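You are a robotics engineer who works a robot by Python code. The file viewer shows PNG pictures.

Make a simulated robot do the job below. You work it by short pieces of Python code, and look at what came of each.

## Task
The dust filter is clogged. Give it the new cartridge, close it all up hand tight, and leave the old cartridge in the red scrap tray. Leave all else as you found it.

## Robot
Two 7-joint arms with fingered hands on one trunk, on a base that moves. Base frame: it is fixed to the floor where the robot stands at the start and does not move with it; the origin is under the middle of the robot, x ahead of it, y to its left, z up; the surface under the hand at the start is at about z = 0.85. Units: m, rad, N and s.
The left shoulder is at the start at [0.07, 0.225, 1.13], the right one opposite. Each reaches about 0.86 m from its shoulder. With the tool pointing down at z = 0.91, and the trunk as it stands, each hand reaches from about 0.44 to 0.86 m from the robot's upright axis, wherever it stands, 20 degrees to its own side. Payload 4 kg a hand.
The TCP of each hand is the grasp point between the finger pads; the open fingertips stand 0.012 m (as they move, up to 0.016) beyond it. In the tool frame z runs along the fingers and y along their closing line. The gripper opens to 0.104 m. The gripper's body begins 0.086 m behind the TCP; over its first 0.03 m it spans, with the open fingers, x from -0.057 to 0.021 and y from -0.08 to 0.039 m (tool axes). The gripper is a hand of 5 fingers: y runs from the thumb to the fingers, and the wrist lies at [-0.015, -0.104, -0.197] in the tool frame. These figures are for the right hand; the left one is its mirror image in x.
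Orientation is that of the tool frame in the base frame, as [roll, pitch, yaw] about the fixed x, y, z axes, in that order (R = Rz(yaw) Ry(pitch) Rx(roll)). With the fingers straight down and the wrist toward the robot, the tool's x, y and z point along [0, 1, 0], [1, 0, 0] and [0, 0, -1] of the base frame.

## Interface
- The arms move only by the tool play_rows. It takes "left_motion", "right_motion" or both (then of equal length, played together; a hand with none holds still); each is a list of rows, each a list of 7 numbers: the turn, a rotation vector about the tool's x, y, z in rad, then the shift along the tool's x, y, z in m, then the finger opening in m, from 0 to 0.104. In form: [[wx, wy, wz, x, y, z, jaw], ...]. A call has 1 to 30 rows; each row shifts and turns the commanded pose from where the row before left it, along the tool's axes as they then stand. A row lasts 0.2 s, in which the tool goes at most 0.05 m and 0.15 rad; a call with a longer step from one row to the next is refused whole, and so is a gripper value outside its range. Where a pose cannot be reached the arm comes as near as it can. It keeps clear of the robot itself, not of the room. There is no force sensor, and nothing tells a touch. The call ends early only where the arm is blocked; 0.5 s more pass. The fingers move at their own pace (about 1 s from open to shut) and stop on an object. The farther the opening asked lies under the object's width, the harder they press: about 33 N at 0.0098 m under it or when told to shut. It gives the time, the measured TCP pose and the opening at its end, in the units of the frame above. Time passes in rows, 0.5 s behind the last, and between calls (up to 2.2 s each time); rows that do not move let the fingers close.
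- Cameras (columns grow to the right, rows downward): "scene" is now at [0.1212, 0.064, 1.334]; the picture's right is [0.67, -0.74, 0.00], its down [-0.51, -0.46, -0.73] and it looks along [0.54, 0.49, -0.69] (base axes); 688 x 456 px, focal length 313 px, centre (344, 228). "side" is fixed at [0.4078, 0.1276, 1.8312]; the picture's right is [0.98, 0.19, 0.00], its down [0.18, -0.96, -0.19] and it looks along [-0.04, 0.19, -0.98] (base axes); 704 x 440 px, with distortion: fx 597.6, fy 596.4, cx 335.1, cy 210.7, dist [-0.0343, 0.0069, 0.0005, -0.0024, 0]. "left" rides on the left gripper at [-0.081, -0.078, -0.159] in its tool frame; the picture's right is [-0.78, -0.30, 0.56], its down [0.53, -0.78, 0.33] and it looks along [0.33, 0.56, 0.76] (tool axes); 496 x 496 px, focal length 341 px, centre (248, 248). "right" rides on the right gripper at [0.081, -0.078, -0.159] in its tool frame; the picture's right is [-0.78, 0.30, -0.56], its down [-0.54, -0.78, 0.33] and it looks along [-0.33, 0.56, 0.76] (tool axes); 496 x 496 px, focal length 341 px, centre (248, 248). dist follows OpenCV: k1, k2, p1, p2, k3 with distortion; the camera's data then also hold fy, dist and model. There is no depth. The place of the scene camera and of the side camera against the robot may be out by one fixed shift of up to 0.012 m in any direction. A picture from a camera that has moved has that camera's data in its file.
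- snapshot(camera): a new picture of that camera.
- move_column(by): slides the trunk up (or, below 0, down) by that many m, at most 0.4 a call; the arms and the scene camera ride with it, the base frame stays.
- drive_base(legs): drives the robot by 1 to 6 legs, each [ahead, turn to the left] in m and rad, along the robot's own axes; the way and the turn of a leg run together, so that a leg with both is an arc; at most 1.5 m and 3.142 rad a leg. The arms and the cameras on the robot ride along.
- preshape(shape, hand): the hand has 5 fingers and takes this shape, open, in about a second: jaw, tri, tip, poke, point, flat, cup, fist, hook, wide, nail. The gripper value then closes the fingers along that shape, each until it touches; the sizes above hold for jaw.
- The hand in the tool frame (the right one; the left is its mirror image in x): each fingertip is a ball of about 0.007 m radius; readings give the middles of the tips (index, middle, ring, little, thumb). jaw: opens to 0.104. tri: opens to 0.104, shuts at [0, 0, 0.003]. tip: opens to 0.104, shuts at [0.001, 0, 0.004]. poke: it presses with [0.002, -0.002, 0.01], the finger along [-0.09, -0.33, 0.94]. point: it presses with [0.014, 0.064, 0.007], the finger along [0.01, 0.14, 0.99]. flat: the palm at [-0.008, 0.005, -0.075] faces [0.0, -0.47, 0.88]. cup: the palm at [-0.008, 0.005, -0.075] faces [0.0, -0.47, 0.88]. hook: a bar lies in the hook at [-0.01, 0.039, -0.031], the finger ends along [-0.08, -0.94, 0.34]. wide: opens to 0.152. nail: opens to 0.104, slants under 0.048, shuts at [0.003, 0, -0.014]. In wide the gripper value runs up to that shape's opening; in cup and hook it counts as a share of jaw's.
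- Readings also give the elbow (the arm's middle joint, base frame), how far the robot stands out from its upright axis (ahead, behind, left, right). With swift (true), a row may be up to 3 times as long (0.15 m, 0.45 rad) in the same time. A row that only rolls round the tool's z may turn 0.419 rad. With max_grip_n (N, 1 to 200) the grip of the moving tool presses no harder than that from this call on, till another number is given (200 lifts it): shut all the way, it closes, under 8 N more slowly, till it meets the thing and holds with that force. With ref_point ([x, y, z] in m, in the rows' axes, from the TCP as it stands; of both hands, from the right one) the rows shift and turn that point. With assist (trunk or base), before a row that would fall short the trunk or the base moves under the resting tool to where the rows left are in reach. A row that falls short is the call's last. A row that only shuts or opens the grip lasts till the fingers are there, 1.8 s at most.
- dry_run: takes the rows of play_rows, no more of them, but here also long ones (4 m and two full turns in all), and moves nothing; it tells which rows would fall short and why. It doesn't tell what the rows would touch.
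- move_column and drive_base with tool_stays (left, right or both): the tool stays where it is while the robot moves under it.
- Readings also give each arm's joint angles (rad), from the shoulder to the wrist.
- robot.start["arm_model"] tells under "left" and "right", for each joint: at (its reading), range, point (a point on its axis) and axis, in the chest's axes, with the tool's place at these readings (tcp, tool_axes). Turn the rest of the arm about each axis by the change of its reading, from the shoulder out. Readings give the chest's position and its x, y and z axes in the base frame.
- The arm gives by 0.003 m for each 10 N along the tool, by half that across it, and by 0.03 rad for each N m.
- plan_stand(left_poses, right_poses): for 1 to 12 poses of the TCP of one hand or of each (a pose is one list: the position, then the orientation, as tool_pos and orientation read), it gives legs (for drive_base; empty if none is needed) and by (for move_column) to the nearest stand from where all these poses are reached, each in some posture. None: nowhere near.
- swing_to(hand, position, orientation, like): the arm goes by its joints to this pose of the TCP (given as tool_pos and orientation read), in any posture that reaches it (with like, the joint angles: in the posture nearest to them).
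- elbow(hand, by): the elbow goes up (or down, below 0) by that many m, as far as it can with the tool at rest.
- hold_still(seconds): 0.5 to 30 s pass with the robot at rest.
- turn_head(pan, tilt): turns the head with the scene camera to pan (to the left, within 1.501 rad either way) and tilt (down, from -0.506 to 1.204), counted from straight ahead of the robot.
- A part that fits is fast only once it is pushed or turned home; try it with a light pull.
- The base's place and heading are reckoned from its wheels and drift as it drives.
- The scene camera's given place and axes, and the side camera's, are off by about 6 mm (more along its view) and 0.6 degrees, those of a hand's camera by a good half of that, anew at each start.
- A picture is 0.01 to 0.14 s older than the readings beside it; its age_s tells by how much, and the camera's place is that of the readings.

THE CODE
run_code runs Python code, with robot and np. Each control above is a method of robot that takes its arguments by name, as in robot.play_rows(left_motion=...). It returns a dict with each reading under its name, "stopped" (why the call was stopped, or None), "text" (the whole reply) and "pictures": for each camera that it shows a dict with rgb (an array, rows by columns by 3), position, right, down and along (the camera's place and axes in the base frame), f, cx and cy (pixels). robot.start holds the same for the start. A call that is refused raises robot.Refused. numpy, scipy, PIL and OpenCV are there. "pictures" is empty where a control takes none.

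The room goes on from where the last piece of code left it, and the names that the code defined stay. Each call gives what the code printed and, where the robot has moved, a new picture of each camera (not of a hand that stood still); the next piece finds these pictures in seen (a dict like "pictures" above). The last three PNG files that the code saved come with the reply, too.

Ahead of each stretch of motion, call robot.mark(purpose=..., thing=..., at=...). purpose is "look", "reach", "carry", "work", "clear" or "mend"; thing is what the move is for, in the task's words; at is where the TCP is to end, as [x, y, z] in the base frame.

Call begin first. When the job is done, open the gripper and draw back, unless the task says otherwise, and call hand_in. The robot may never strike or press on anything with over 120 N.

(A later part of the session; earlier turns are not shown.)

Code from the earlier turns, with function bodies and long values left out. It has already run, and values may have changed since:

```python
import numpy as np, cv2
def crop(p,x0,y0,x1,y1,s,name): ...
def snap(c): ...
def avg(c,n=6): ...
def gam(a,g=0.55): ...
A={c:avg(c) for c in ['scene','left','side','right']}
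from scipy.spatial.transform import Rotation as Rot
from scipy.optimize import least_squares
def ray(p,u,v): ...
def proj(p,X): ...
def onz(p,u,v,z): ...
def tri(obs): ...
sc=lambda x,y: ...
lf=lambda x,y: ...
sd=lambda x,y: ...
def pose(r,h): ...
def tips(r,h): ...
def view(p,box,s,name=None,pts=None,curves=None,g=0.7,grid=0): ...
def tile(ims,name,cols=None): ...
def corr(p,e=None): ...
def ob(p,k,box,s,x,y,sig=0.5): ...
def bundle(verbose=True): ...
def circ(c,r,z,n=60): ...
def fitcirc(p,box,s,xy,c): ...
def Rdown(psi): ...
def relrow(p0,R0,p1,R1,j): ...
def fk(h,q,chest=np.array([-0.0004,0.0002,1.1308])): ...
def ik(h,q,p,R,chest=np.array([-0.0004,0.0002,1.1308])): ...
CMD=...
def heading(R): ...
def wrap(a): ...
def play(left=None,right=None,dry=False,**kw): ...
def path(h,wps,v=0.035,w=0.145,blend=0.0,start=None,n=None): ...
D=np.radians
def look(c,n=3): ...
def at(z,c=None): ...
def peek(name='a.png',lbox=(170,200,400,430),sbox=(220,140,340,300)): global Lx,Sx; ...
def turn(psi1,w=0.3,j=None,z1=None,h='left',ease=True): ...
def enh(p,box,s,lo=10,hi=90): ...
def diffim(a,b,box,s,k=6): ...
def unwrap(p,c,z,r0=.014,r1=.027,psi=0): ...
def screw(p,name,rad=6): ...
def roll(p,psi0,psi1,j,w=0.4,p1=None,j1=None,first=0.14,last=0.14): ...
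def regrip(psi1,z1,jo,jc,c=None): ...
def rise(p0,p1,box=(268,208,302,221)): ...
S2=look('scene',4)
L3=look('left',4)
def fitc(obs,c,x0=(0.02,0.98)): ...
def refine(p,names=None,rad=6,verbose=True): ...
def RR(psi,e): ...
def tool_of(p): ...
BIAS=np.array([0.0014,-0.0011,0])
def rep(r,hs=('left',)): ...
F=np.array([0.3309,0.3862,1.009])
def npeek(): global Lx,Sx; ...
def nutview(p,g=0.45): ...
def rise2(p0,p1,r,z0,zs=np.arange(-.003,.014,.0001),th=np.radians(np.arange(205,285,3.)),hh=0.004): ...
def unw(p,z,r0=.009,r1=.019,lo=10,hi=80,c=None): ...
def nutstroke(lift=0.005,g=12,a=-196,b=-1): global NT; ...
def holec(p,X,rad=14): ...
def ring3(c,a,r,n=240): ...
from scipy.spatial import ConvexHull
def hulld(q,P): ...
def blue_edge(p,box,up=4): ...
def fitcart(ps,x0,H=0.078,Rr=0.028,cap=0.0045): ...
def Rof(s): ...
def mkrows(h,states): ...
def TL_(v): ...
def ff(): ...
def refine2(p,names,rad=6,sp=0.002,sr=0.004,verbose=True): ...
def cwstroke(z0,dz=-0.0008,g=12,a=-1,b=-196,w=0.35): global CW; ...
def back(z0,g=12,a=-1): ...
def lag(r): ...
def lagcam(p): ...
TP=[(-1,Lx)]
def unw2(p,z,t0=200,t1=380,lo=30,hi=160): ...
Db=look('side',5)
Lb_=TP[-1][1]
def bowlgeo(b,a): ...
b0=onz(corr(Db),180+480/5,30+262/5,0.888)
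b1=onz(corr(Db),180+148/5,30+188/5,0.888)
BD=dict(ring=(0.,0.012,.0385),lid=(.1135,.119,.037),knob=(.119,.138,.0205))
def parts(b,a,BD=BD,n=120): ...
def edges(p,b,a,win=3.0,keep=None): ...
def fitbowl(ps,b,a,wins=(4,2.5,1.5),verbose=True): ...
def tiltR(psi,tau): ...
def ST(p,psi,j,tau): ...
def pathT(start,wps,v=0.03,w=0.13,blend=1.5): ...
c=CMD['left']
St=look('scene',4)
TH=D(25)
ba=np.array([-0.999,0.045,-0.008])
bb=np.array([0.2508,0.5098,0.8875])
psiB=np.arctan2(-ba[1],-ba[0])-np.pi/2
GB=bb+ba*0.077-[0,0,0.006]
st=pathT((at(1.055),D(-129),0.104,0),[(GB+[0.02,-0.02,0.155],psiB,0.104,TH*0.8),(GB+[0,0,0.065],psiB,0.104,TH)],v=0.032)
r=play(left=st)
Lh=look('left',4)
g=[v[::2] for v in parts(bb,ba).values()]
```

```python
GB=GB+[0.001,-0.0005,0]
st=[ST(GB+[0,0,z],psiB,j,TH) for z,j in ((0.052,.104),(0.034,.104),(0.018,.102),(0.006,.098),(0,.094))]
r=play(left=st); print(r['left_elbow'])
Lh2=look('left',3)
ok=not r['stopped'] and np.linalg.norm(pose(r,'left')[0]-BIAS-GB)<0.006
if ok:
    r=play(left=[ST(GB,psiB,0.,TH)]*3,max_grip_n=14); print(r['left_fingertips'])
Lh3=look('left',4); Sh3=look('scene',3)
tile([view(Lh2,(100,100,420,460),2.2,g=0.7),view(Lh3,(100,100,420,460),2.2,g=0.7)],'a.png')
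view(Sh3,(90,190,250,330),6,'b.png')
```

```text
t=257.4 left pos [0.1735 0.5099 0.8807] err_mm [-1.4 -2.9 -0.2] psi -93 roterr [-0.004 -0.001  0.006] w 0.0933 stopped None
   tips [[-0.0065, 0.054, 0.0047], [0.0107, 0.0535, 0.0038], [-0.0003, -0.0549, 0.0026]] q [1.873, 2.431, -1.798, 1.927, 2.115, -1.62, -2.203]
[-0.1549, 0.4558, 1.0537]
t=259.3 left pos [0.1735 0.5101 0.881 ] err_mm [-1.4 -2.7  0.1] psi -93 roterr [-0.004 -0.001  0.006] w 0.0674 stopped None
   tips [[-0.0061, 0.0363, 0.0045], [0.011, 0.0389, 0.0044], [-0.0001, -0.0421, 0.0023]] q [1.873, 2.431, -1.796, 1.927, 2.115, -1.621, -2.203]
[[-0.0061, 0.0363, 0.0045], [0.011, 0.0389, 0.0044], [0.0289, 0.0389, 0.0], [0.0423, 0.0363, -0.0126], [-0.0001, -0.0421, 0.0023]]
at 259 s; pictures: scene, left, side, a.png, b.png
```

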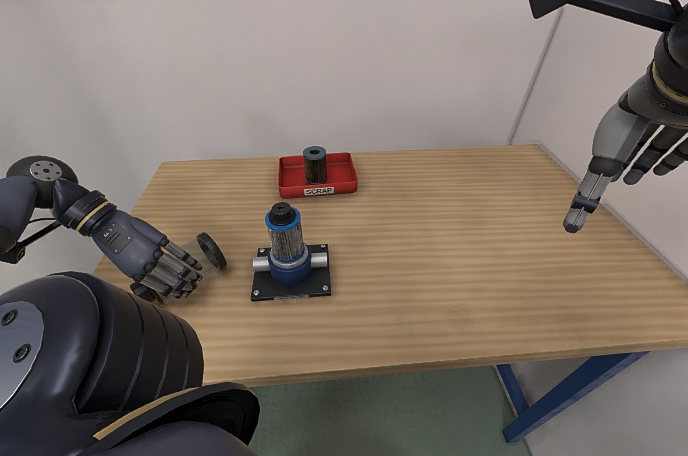

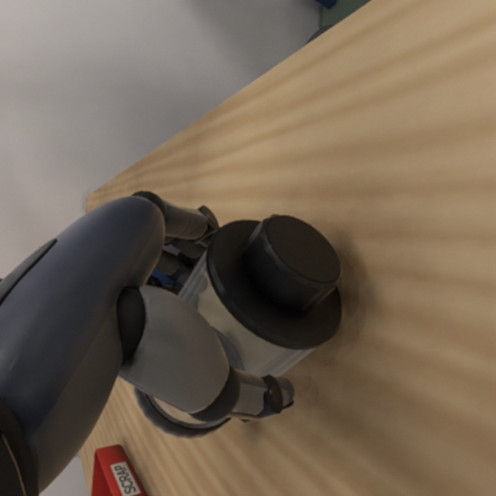

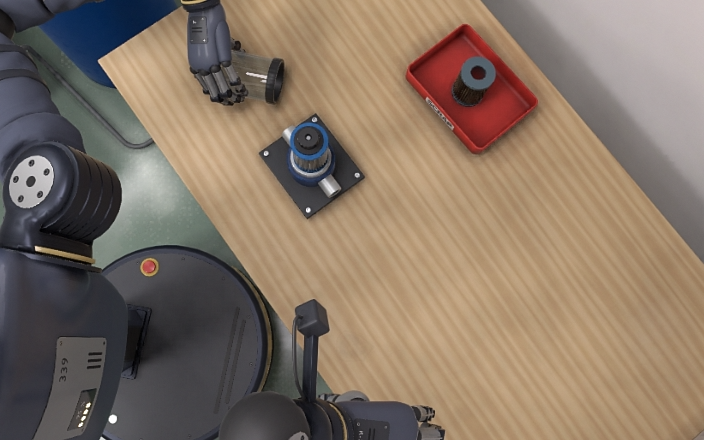

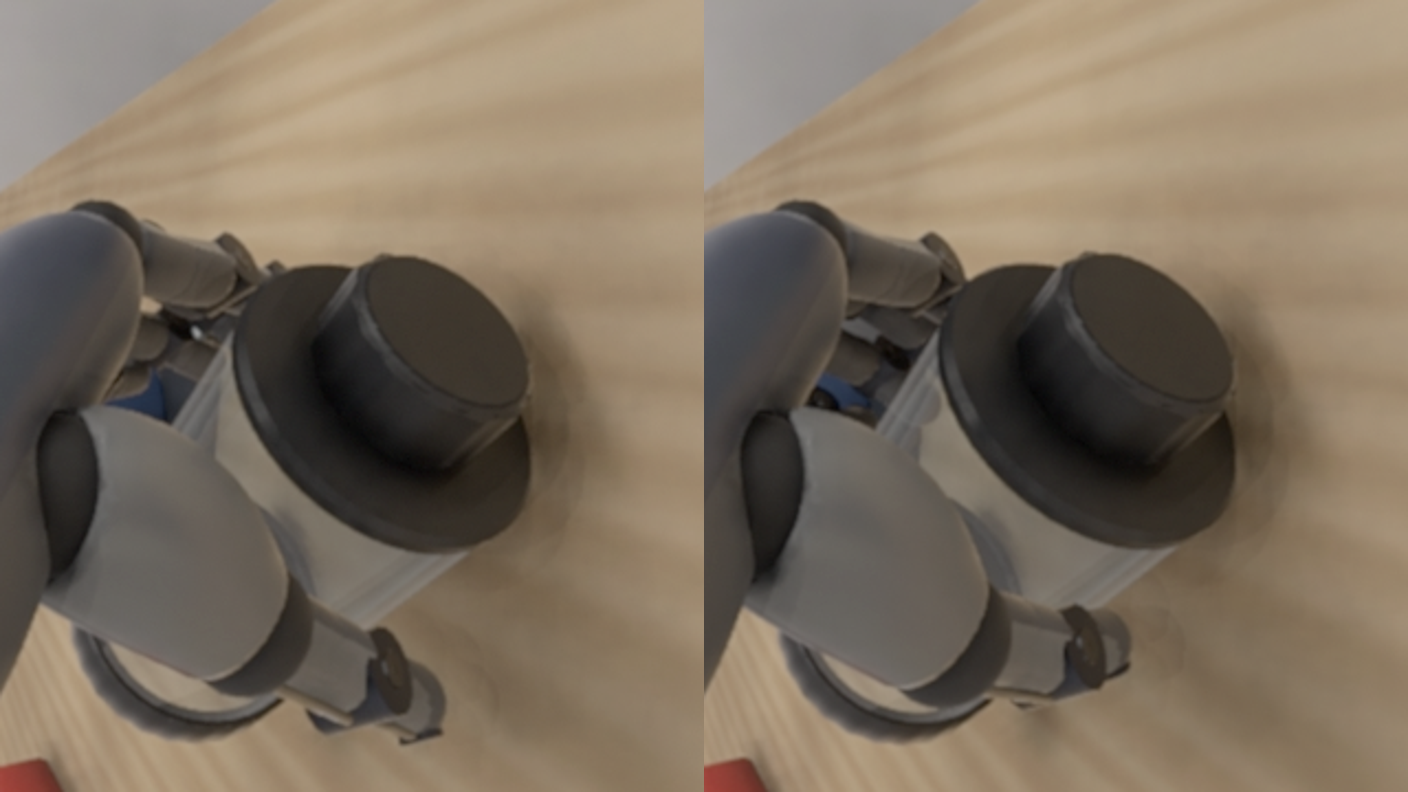

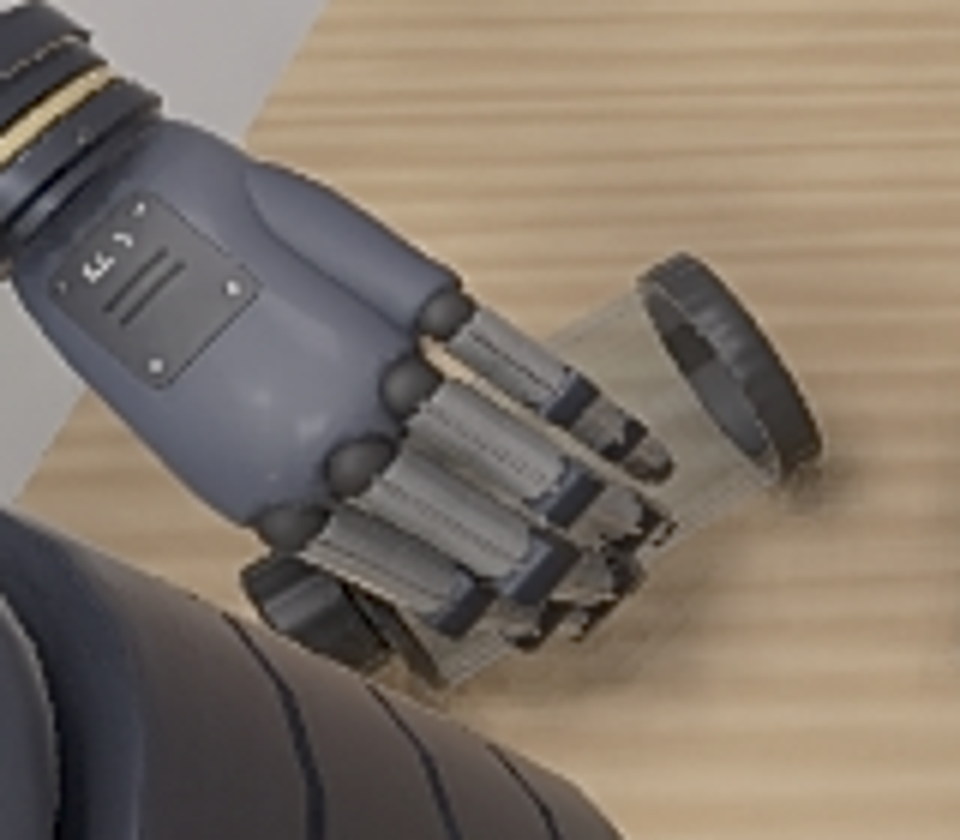

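```python
robot.mark(purpose='carry',thing='filter bowl',at=list(at(0.98)))
r=play(left=[ST(GB+[0,0,z],psiB,0.,TH) for z in (0.002,0.005,0.009,0.014,0.02,0.025)]); print(r['left_fingertips'])
Lh4=look('left',4)
tile([view(Lh3,(100,170,380,460),2.6,g=0.7,grid=20),view(Lh4,(100,170,380,460),2.6,g=0.7,grid=20)],'a.png')
```

```text
t=261.0 left pos [0.1743 0.5089 0.9061] err_mm [-0.6 -3.9  0.2] psi -93 roterr [-0.004 -0.001  0.006] w 0.0644 stopped None
   tips [[-0.0061, 0.0363, 0.0045], [0.011, 0.0389, 0.0044], [-0.0001, -0.0421, 0.0023]] q [1.85, 2.424, -1.719, 1.939, 2.157, -1.656, -2.161]
[[-0.0061, 0.0363, 0.0045], [0.011, 0.0389, 0.0044], [0.0272, 0.0396, 0.0002], [0.0425, 0.035, -0.012], [-0.0001, -0.0421, 0.0023]]
at 261 s; pictures: scene, left, side, a.png
```

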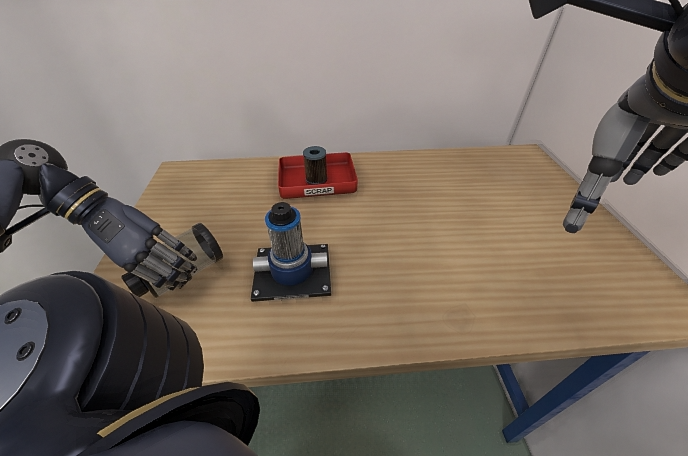

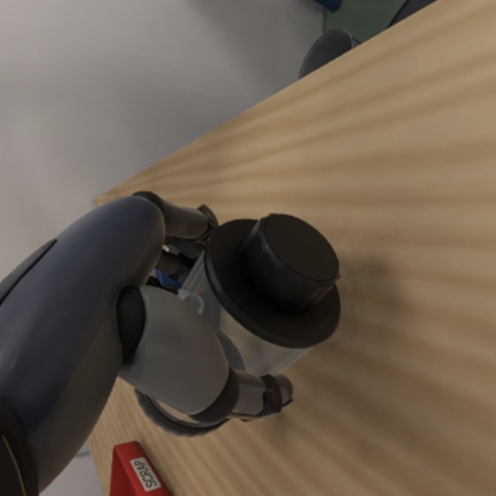

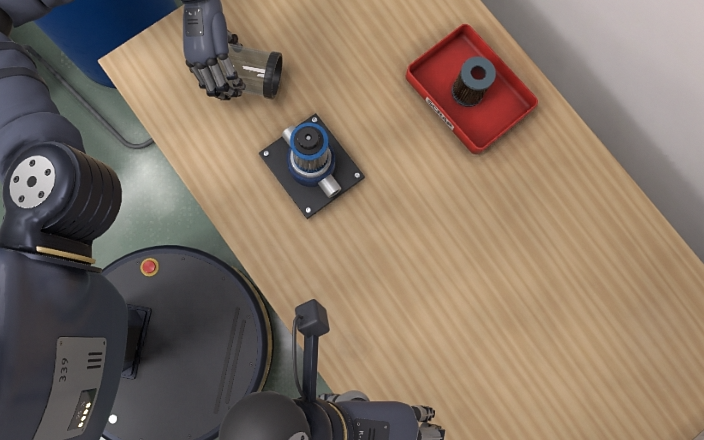

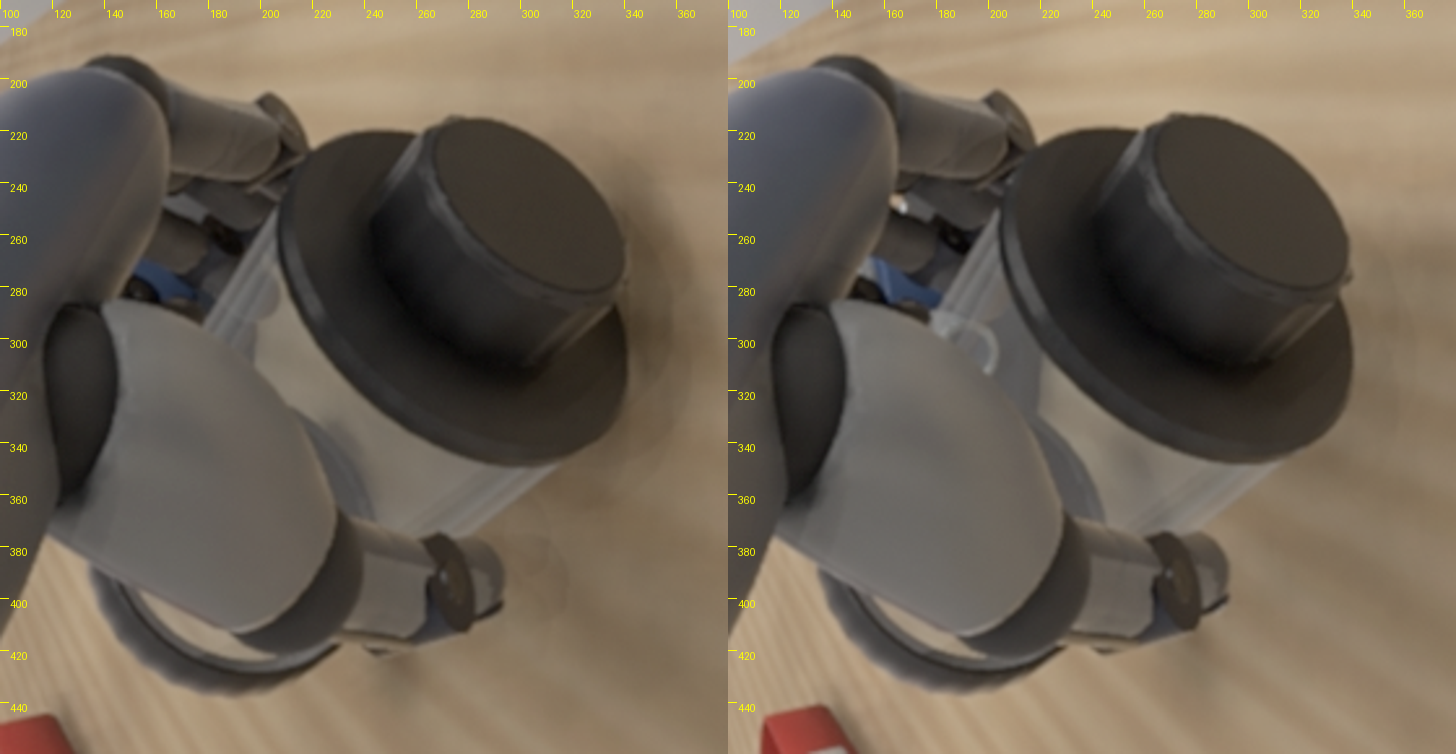

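```python
PE=D(-10); TE=TH-np.pi/2
s0=(GB+[0,0,0.025],psiB,0.,TH)
mid=np.array([0.215,0.49,1.02])
st=pathT(s0,[(GB+[0.008,-0.004,0.085],psiB+(PE-psiB)*0.3,0.,TH-np.pi/2*0.3),(mid,PE,0.,TE)],v=0.02,w=0.105,blend=2.5)
for s in st:
    R=Rof(s); a=R@[-np.cos(TH),0,-np.sin(TH)]; d=R@[-np.sin(TH),0,np.cos(TH)]; b=s[0]-0.006*d-0.077*a
    print(s[0],'low',ring3(b,a,.0385)[:,2].min().round(3),'dist filter',np.linalg.norm(b[:2]-F[:2]).round(3))
play(left=st,dry=True)
r=play(left=st); print(r['left_fingertips'],r['left_elbow'])
Lh5=look('left',4); Sh5=look('scene',4); Dh5=look('side',4)
tile([view(Lh4,(100,170,380,460),2.6,g=0.7,grid=20),view(Lh5,(100,170,380,460),2.6,g=0.7,grid=20)],'a.png')
```

```text
[0.1752 0.5126 0.908 ] low 0.874 dist filter 0.147
[0.1759 0.5122 0.9137] low 0.877 dist filter 0.149
[0.1771 0.5116 0.9229] low 0.88 dist filter 0.152
[0.1784 0.511  0.9326] low 0.885 dist filter 0.156
[0.1797 0.5103 0.9424] low 0.889 dist filter 0.16
[0.181  0.5097 0.9522] low 0.894 dist filter 0.165
[0.1825 0.5089 0.961 ] low 0.899 dist filter 0.169
[0.1843 0.5079 0.9675] low 0.901 dist filter 0.172
[0.1865 0.5067 0.9719] low 0.902 dist filter 0.175
[0.1887 0.5054 0.9757] low 0.902 dist filter 0.177
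[0.1909 0.5041 0.9795] low 0.903 dist filter 0.179
[0.1932 0.5027 0.9832] low 0.905 dist filter 0.18
[0.1954 0.5014 0.987 ] low 0.906 dist filter 0.181
[0.1977 0.5001 0.9908] low 0.909 dist filter 0.181
[0.1999 0.4988 0.9946] low 0.912 dist filter 0.181
[0.2021 0.4975 0.9983] low 0.915 dist filter 0.179
[0.2044 0.4962 1.0021] low 0.919 dist filter 0.177
[0.2066 0.4949 1.0059] low 0.923 dist filter 0.175
[0.2089 0.4936 1.0097] low 0.928 dist filter 0.171
[0.2111 0.4923 1.0134] low 0.933 dist filter 0.167
[0.2132 0.4911 1.017 ] low 0.938 dist filter 0.163
[0.2145 0.4903 1.0192] low 0.942 dist filter 0.16
[0.215 0.49  1.02 ] low 0.943 dist filter 0.159
every row is in reach
left fingertips at the last pose, as now bent (base frame): [[0.251, 0.475, 1.023], [0.254, 0.481, 1.008], [0.256, 0.492, 0.995], [0.255, 0.509, 0.987], [0.174, 0.491, 1.018]]
t=266.1 left pos [0.2133 0.4877 1.0207] err_mm [-1.7 -2.3  0.7] psi -10 roterr [-0.    -0.004  0.007] w 0.0647 stopped None
   tips [[-0.0061, 0.0363, 0.0045], [0.011, 0.0389, 0.0044], [-0.0001, -0.0421, 0.0023]] q [1.634, 2.196, -1.709, 1.625, 2.754, -1.58, -0.37]
[[-0.0061, 0.0363, 0.0045], [0.011, 0.0389, 0.0044], [0.0282, 0.0388, -0.0001], [0.0425, 0.035, -0.012], [-0.0001, -0.0421, 0.0023]] [-0.1083, 0.5024, 1.1154]
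at 266 s; pictures: scene, left, side, a.png
```

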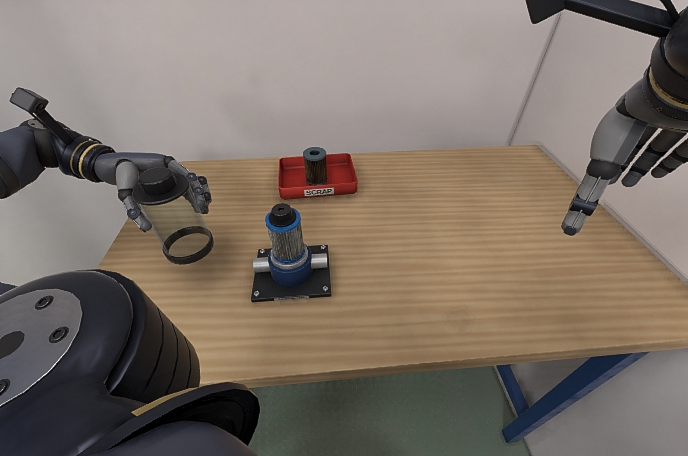

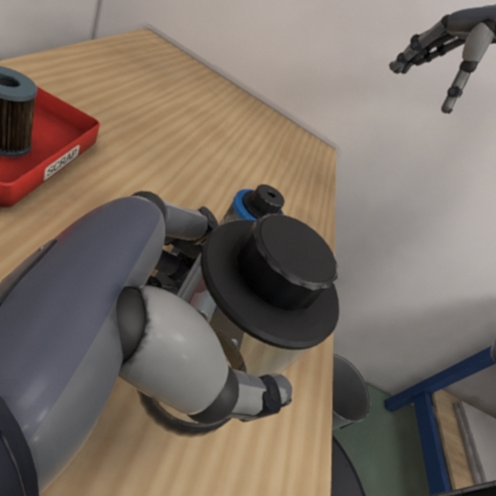

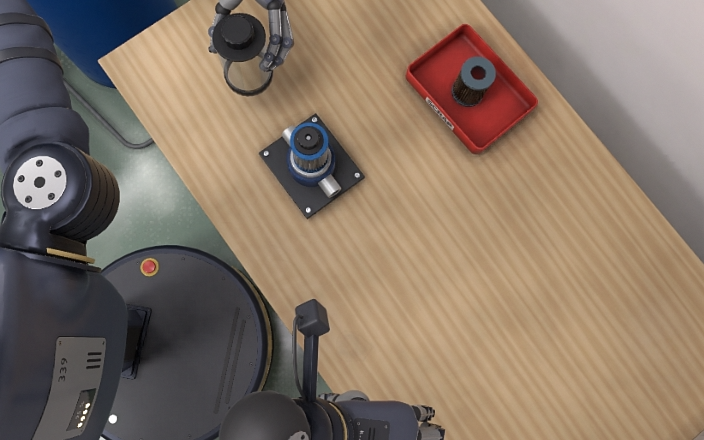

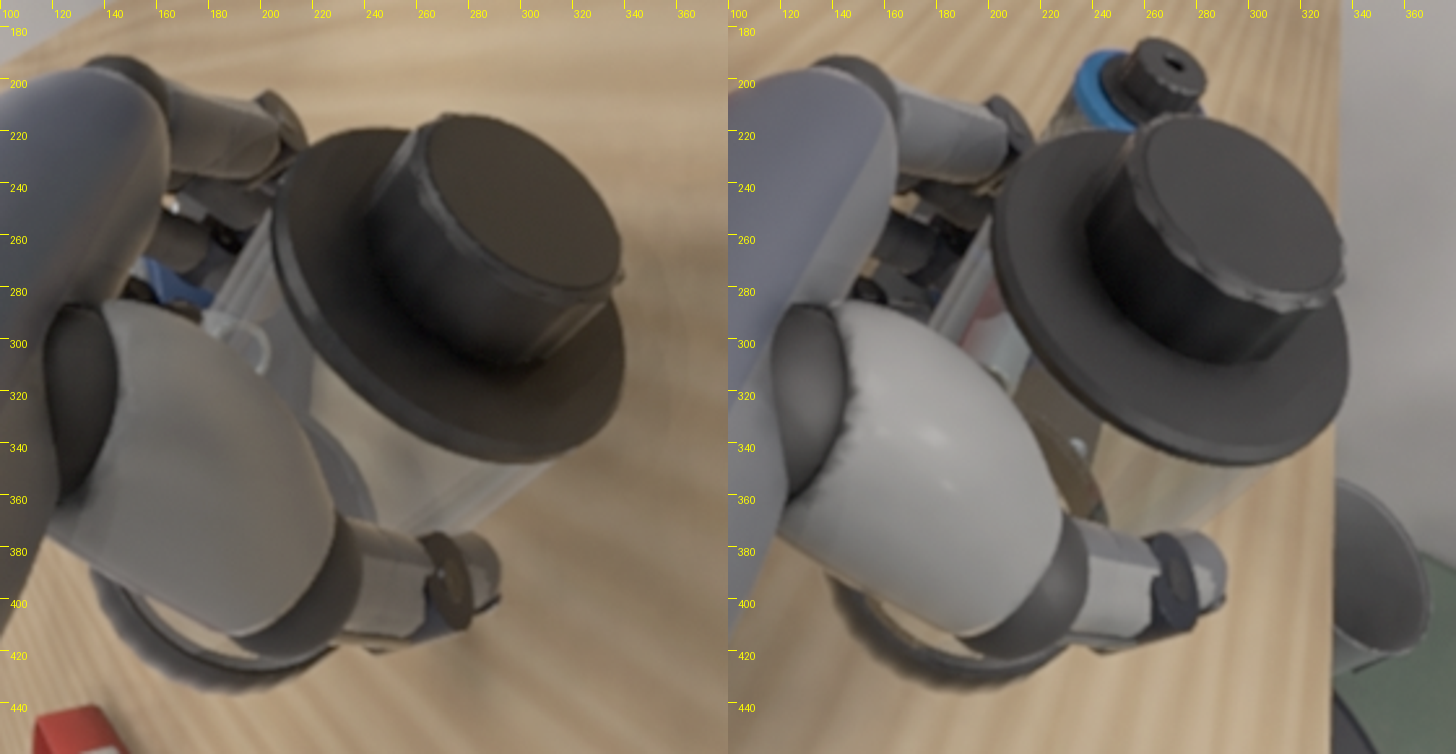

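```python
BD['lid']=(.1135,.119,.0363)
t,R=tool_of(Lh5); a=R@[-np.cos(TH),0,-np.sin(TH)]; d=R@[-np.sin(TH),0,np.cos(TH)]; b=t-0.006*d-0.077*a-0.002*R[:,1]; print(b,a)
b1,a1=fitbowl([corr(Sh5),corr(Dh5)],b,a)
b2,a2=fitbowl([corr(Sh5),corr(Dh5),corr(Lh5)],b1,a1)
g=[v[::3] for v in parts(b2,a2).values()]
tile([view(corr(Sh5),(120,155,225,275),6,g=0.7,curves=g),view(corr(Dh5),(200,5,300,105),6,g=0.7,curves=g),view(corr(Lh5),(120,195,360,445),2.6,g=0.7,curves=g)],'a.png')
```

```text
[0.214  0.4936 0.9433] [-0.0021  0.001   1.    ]
bowl [0.2119 0.4924 0.9426] [0.0143 0.0365 0.9992] n [109, 95] med 0.27
bowl [0.2125 0.492  0.9437] [0.0256 0.0275 0.9993] n [102, 86, 146] med 0.51
at 266 s; pictures: a.png
```

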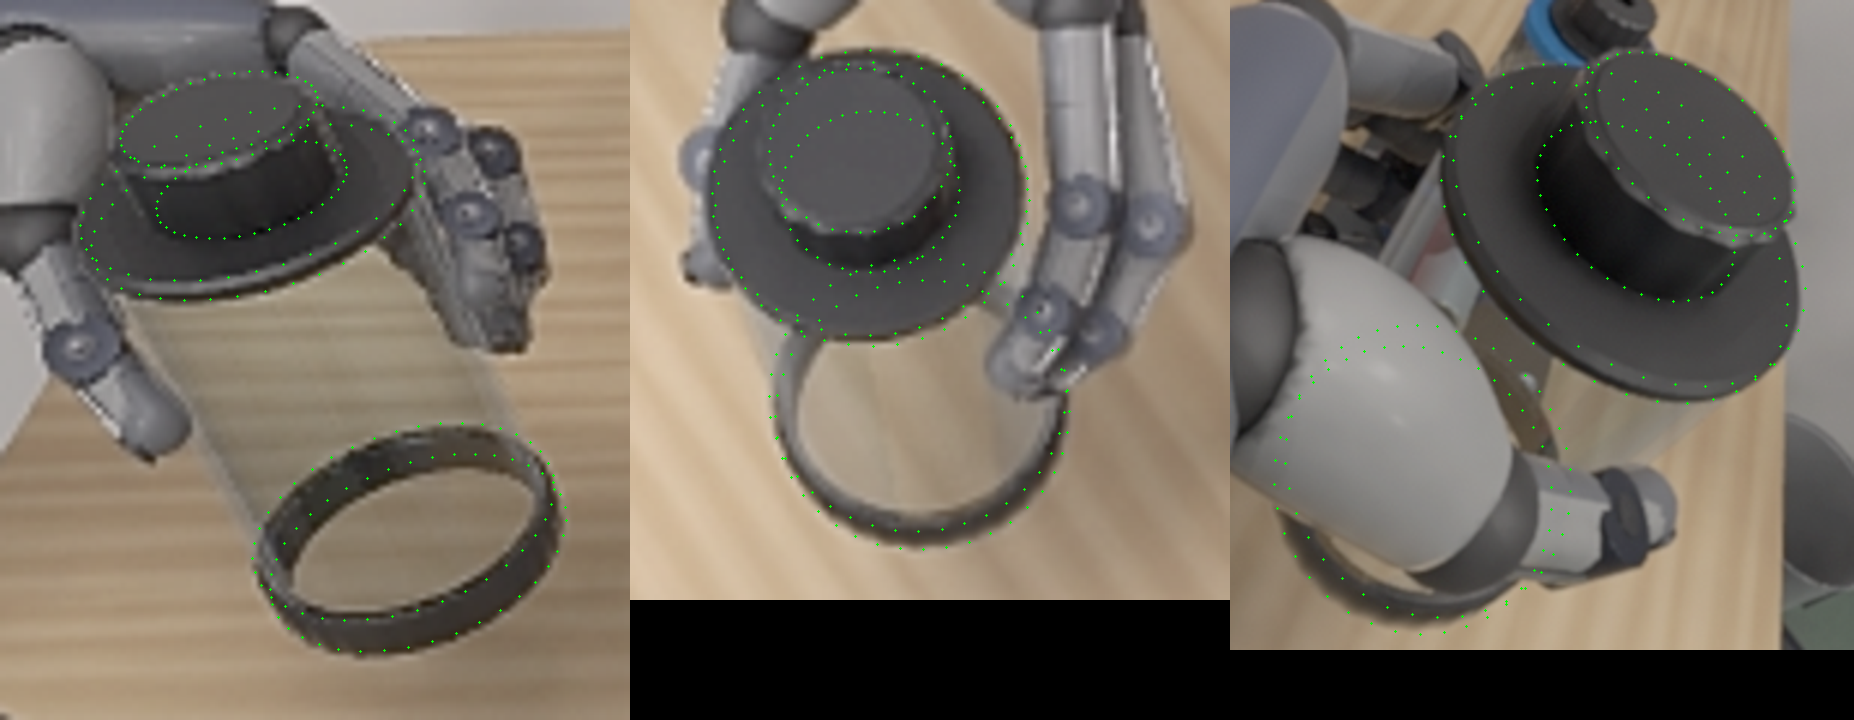

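```python
def uprightT(a):
    ax=np.cross(a,[0,0,1.]); return Rot.from_rotvec(ax/np.linalg.norm(ax)*np.arcsin(np.linalg.norm(ax))).as_matrix()
def bowlcmd(b,a,target):
    """commanded TCP and orientation that put the bowl's open end (now b, a) upright at target"""
    c=CMD['left']; T=uprightT(a); R=T@c['R']; p=np.array(target)+T@(c['p']-b); return p,R
def SR(p,R,j,psi=PE): return (np.array(p,float),psi,j,R@Rdown(psi).T)
def blendR(R0,R1,t): return R0@Rot.from_rotvec(t*Rot.from_matrix(R0.T@R1).as_rotvec()).as_matrix()
bm=(2*b1+b2)/3; am=(2*a1+a2)/3
p1,R1=bowlcmd(bm,am,at(1.022)); R0_=CMD['left']['R']; print(p1)
pp=path('left',[([0.24,0.468,1.115],PE,0.),(p1+[0,0,0.018],PE,0.),(p1,PE,0.)],v=0.02,blend=2)
st=[SR(s[0],blendR(R0_,R1,min(1,(i+1)/6)),0.) for i,s in enumerate(pp)]
for s in st: print(s[0],np.linalg.norm(s[0][:2]-F[:2]).round(3))
play(left=st,dry=True)
r=play(left=st); print(r['left_elbow'])
Lh6=look('left',4); Sh6=look('scene',4); Dh6=look('side',4)
b1,a1=fitbowl([corr(Sh6),corr(Dh6)],at(1.022),[0,0,1])
g=[v[::3] for v in parts(b1,a1).values()]
tile([view(corr(Sh6),(215,100,330,290),4.6,g=0.7,curves=g),view(corr(Dh6),(255,60,365,200),6,g=0.7,curves=g)],'a.png')
```

```text
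[0.3324 0.3814 1.099 ]
[0.2162 0.489  1.0245] 0.154
[0.2195 0.486  1.0371] 0.15
[0.2242 0.4819 1.055 ] 0.143
[0.2289 0.4777 1.0729] 0.137
[0.2337 0.4736 1.0909] 0.131
[0.2396 0.4683 1.1065] 0.123
[0.2495 0.4591 1.1144] 0.109
[0.263  0.4464 1.1155] 0.091
[0.2769 0.4334 1.1158] 0.072
[0.2908 0.4204 1.1161] 0.053
[0.3046 0.4074 1.1164] 0.034
[0.3185 0.3944 1.1166] 0.015
[0.3286 0.385  1.1118] 0.003
[0.3324 0.3814 1.1037] 0.005
[0.3324 0.3814 1.099 ] 0.005
every row is in reach
left fingertips at the last pose, as now bent (base frame): [[0.369, 0.367, 1.103], [0.372, 0.374, 1.087], [0.374, 0.385, 1.074], [0.373, 0.403, 1.067], [0.291, 0.384, 1.097]]
t=269.5 left pos [0.3315 0.38   1.0985] err_mm [-0.9 -1.4 -0.5] psi -10 roterr [-0.002 -0.001  0.007] w 0.0639 stopped None
   tips [[-0.006, 0.0362, 0.0041], [0.011, 0.0389, 0.0044], [-0.0001, -0.0421, 0.0023]] q [1.625, 1.986, -1.466, 1.915, 2.714, -1.199, 0.021]
[-0.047, 0.5382, 1.1273]
bowl [0.3294 0.3857 1.0229] [0.017  0.0211 0.9996] n [93, 85] med 0.47
at 269 s; pictures: scene, left, side, a.png
```

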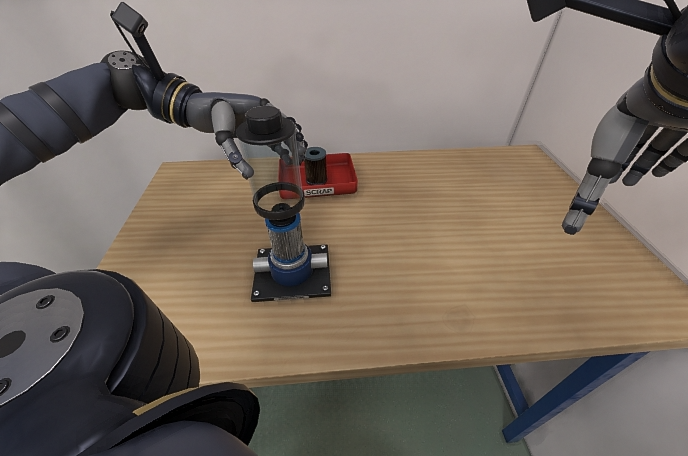

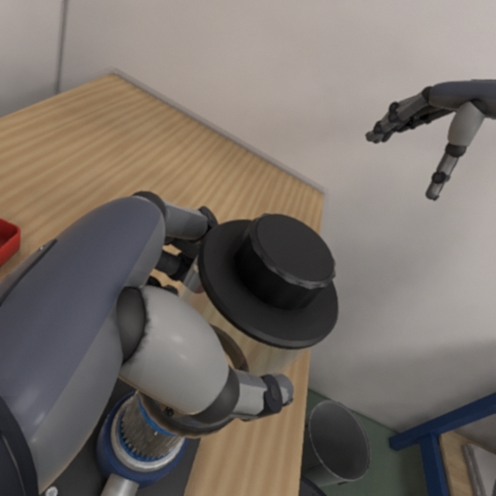

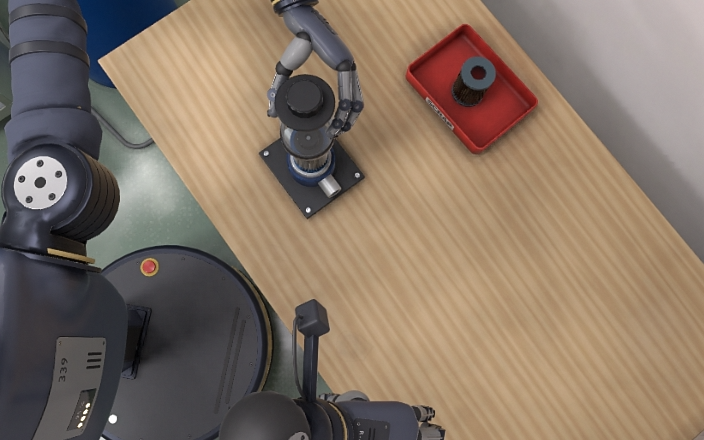

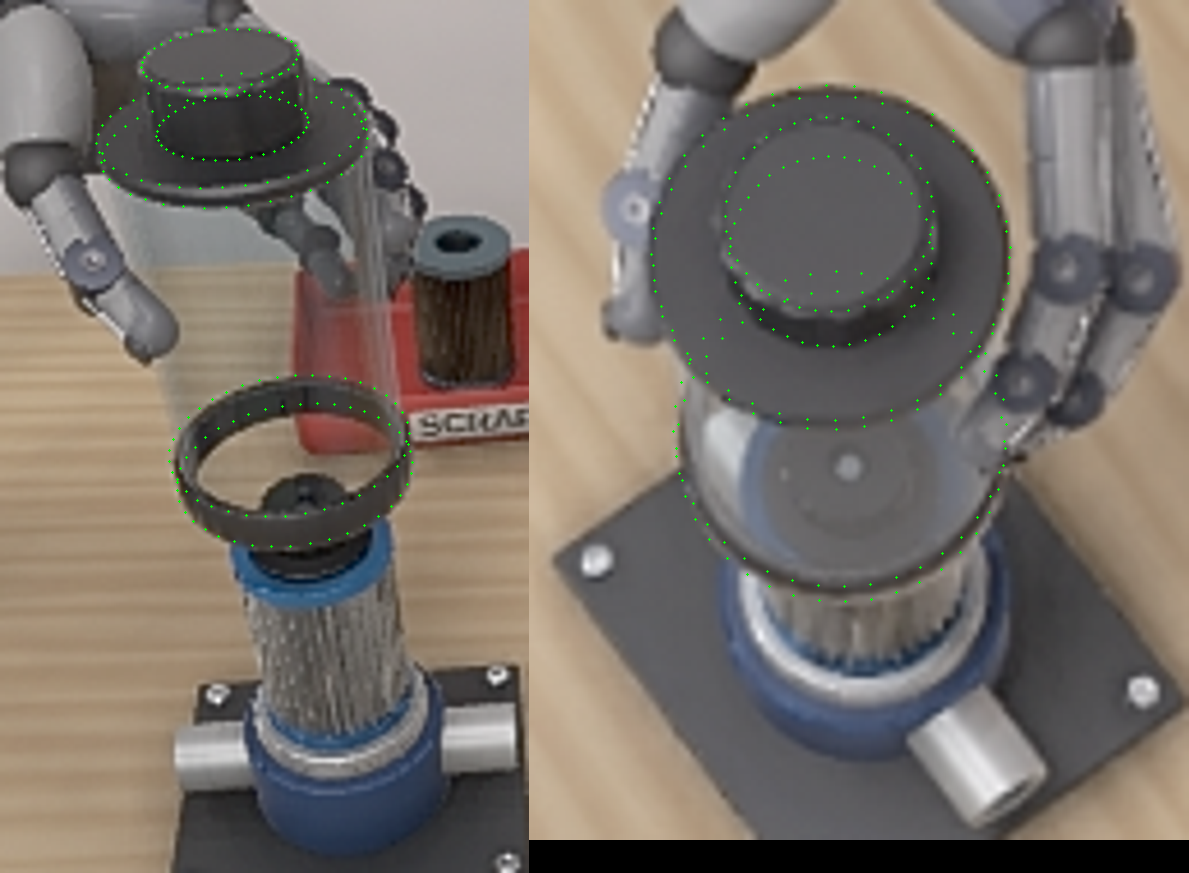

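```python
for dims in (dict(ring=(0.,0.012,.0385),lid=(.1135,.119,.0363),knob=(.119,.138,.0205)),dict(ring=(0.,0.012,.0378),lid=(.1135,.119,.0363),knob=(.119,.1372,.021))):
    BD.update(dims); print(dims)
    fitbowl([corr(A['scene']),corr(A['side'])],at(0.903),[0,0,1],wins=(2,1.5,1.5))
    fitbowl([corr(Sh6),corr(Dh6)],at(1.022),[0,0,1])
    fitbowl([corr(Sh5),corr(Dh5)],bm,am)
    fitbowl([corr(Db),corr(S2)],bb,ba)
print(np.abs(Lh6['rgb'].astype(float)-Lh5['rgb'])[200:360,190:350].mean())
g=[v[::3] for v in parts(at(0.903),[0,0,1]).values()]
g2=[v[::3] for v in parts(at(1.023),[0,0,1]).values()]
tile([view(corr(A['scene']),(245,178,325,290),7,g=0.7,curves=g),view(corr(A['side']),(275,105,345,190),9,g=0.7,curves=g)],'a.png')
tile([view(corr(Sh6),(228,100,312,230),6,g=0.7,curves=g2),view(corr(Dh6),(268,68,345,165),8,g=0.7,curves=g2)],'b.png')
tile([view(Lh5,(120,195,360,445),3,g=0.7,grid=20),view(Lh6,(120,195,360,445),3,g=0.7,grid=20)],'c.png')
```

```text
{'ring': (0.0, 0.012, 0.0385), 'lid': (0.1135, 0.119, 0.0363), 'knob': (0.119, 0.138, 0.0205)}
bowl [0.33   0.3872 0.903 ] [ 0.0052 -0.0056  1.    ] n [60, 31] med 0.24
bowl [0.3294 0.3857 1.0229] [0.017  0.0211 0.9996] n [93, 85] med 0.47
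bowl [0.2119 0.4924 0.9426] [0.0142 0.0367 0.9992] n [109, 95] med 0.27
bowl [0.2506 0.508  0.8887] [-0.9991  0.043   0.001 ] n [83, 95] med 0.42
{'ring': (0.0, 0.012, 0.0378), 'lid': (0.1135, 0.119, 0.0363), 'knob': (0.119, 0.1372, 0.021)}
bowl [0.3302 0.3864 0.9032] [0.0032 0.0002 1.    ] n [61, 31] med 0.23
bowl [0.3295 0.3854 1.023 ] [0.0166 0.0231 0.9996] n [92, 88] med 0.25
bowl [0.212 0.492 0.943] [0.0138 0.0365 0.9992] n [109, 96] med 0.25
bowl [0.2504 0.5081 0.8887] [-0.9992  0.0412 -0.0003] n [79, 94] med 0.38
9.818893229166667
at 269 s; pictures: a.png, b.png, c.png
```

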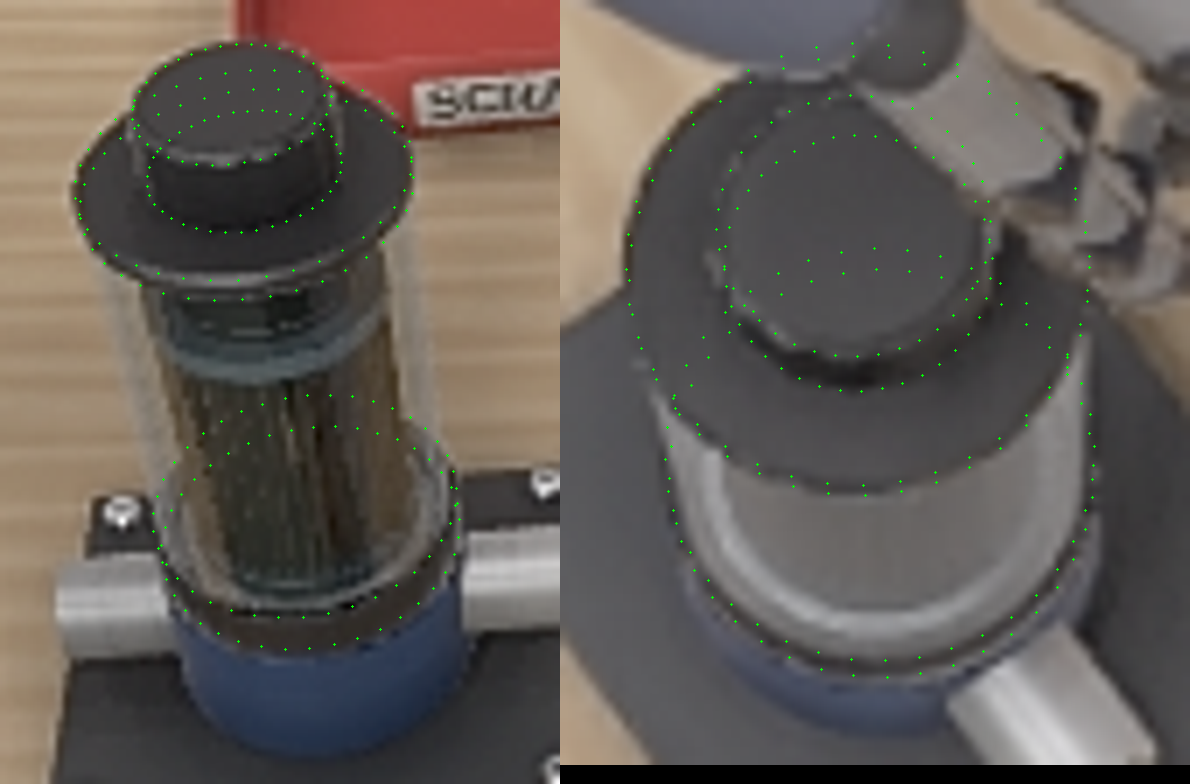

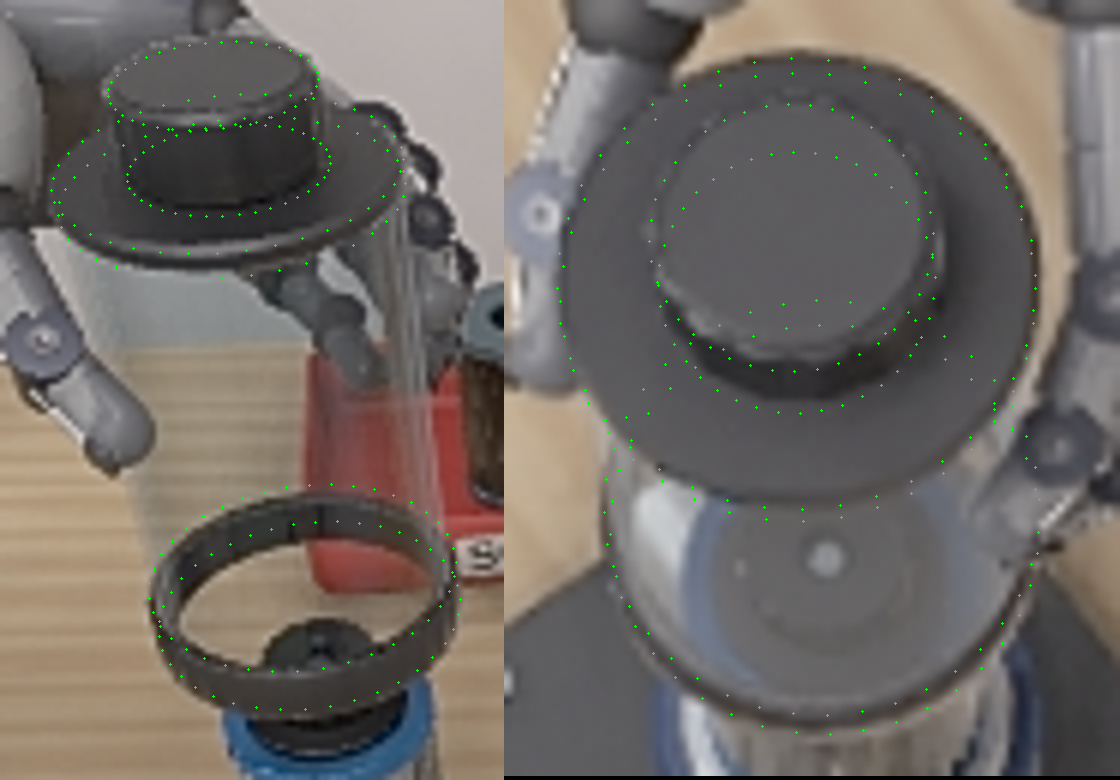

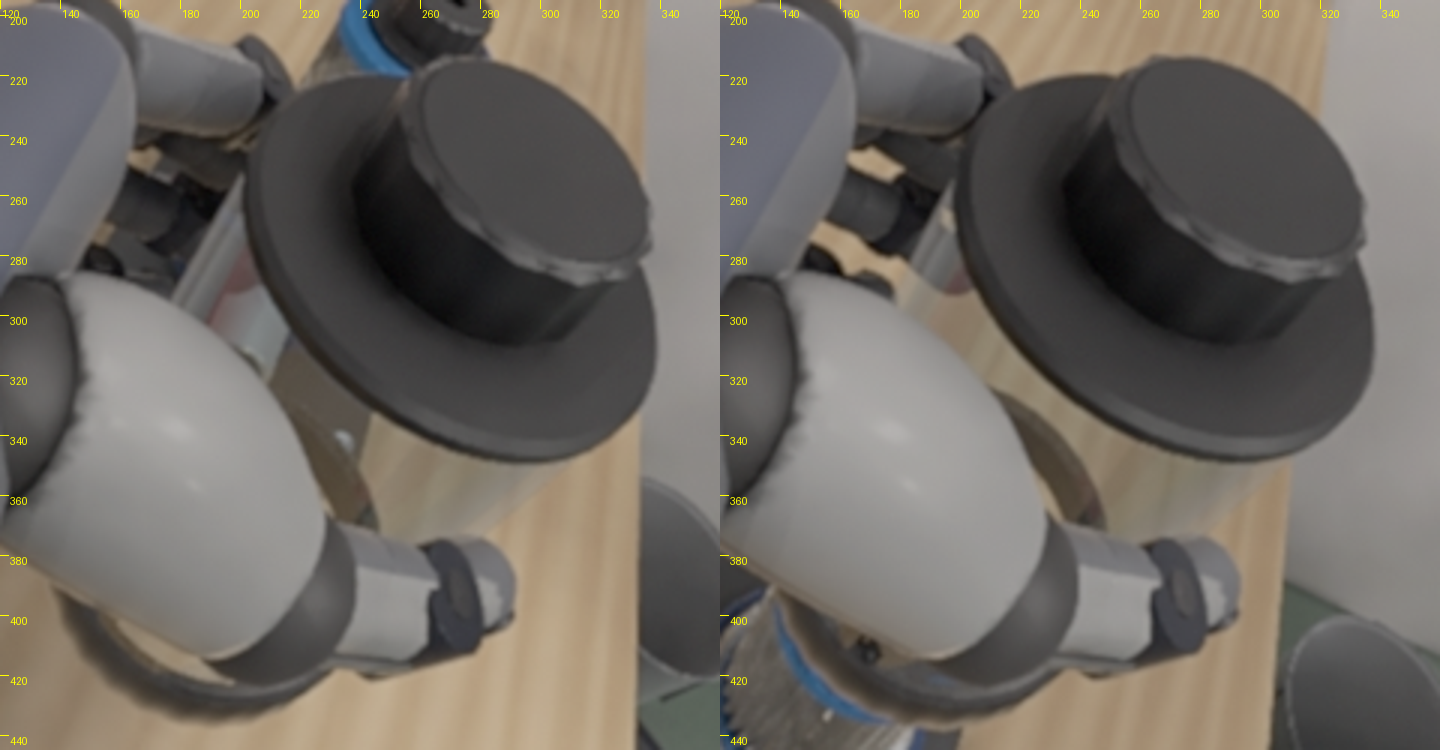

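```python
FB=np.array([0.3302,0.3864])   # where the fit sees a true bowl
bm=np.array([0.3295,0.3854,1.023]); am=np.array([0.016,0.027,1.]); am/=np.linalg.norm(am)
p1,R1=bowlcmd(bm,am,at(0.917,FB)); R0_=CMD['left']['R']; p0=CMD['left']['p']; print(p0,p1)
zs=[1.094,1.085,1.072,1.057,1.042,1.027,1.013,1.003,0.997]; zs=[z for z in zs if z>p1[2]+0.002]+[p1[2]]
st=[]
for i,z in enumerate(zs):
    t=min(1,(i+1)/2); st.append(SR(np.r_[p0[:2]+(p1[:2]-p0[:2])*t,z],blendR(R0_,R1,t),0.))
r=play(left=st); print(r['left_elbow'])
Lh7=look('left',3); Sh7=look('scene',4); Dh7=look('side',4)
b1,a1=fitbowl([corr(Sh7),corr(Dh7)],at(0.917,FB),[0,0,1],wins=(2.5,1.5,1.5))
g=[v[::3] for v in parts(at(b1[2],FB),[0,0,1]).values()]
tile([view(corr(Sh7),(235,165,325,290),7,g=0.7,curves=g),view(corr(Dh7),(270,95,350,190),9,g=0.7,curves=g)],'a.png')
view(Lh7,(60,330,280,496),4,'b.png',g=0.6)
```

```text
[0.3324 0.3814 1.099 ] [0.3319 0.3803 0.9929]
t=271.9 left pos [0.3317 0.3785 0.9932] err_mm [-0.2 -1.8  0.3] psi -10 roterr [-0.005 -0.004  0.006] w 0.0639 stopped None
   tips [[-0.006, 0.0362, 0.0041], [0.011, 0.0389, 0.0044], [0.001, -0.0418, 0.0024]] q [1.593, 1.991, -1.756, 1.922, 2.73, -1.065, -0.304]
[-0.0459, 0.5349, 1.1179]
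bowl [0.3318 0.3869 0.9151] [-0.0145  0.0035  0.9999] n [73, 65] med 0.28
at 272 s; pictures: scene, left, side, a.png, b.png
```

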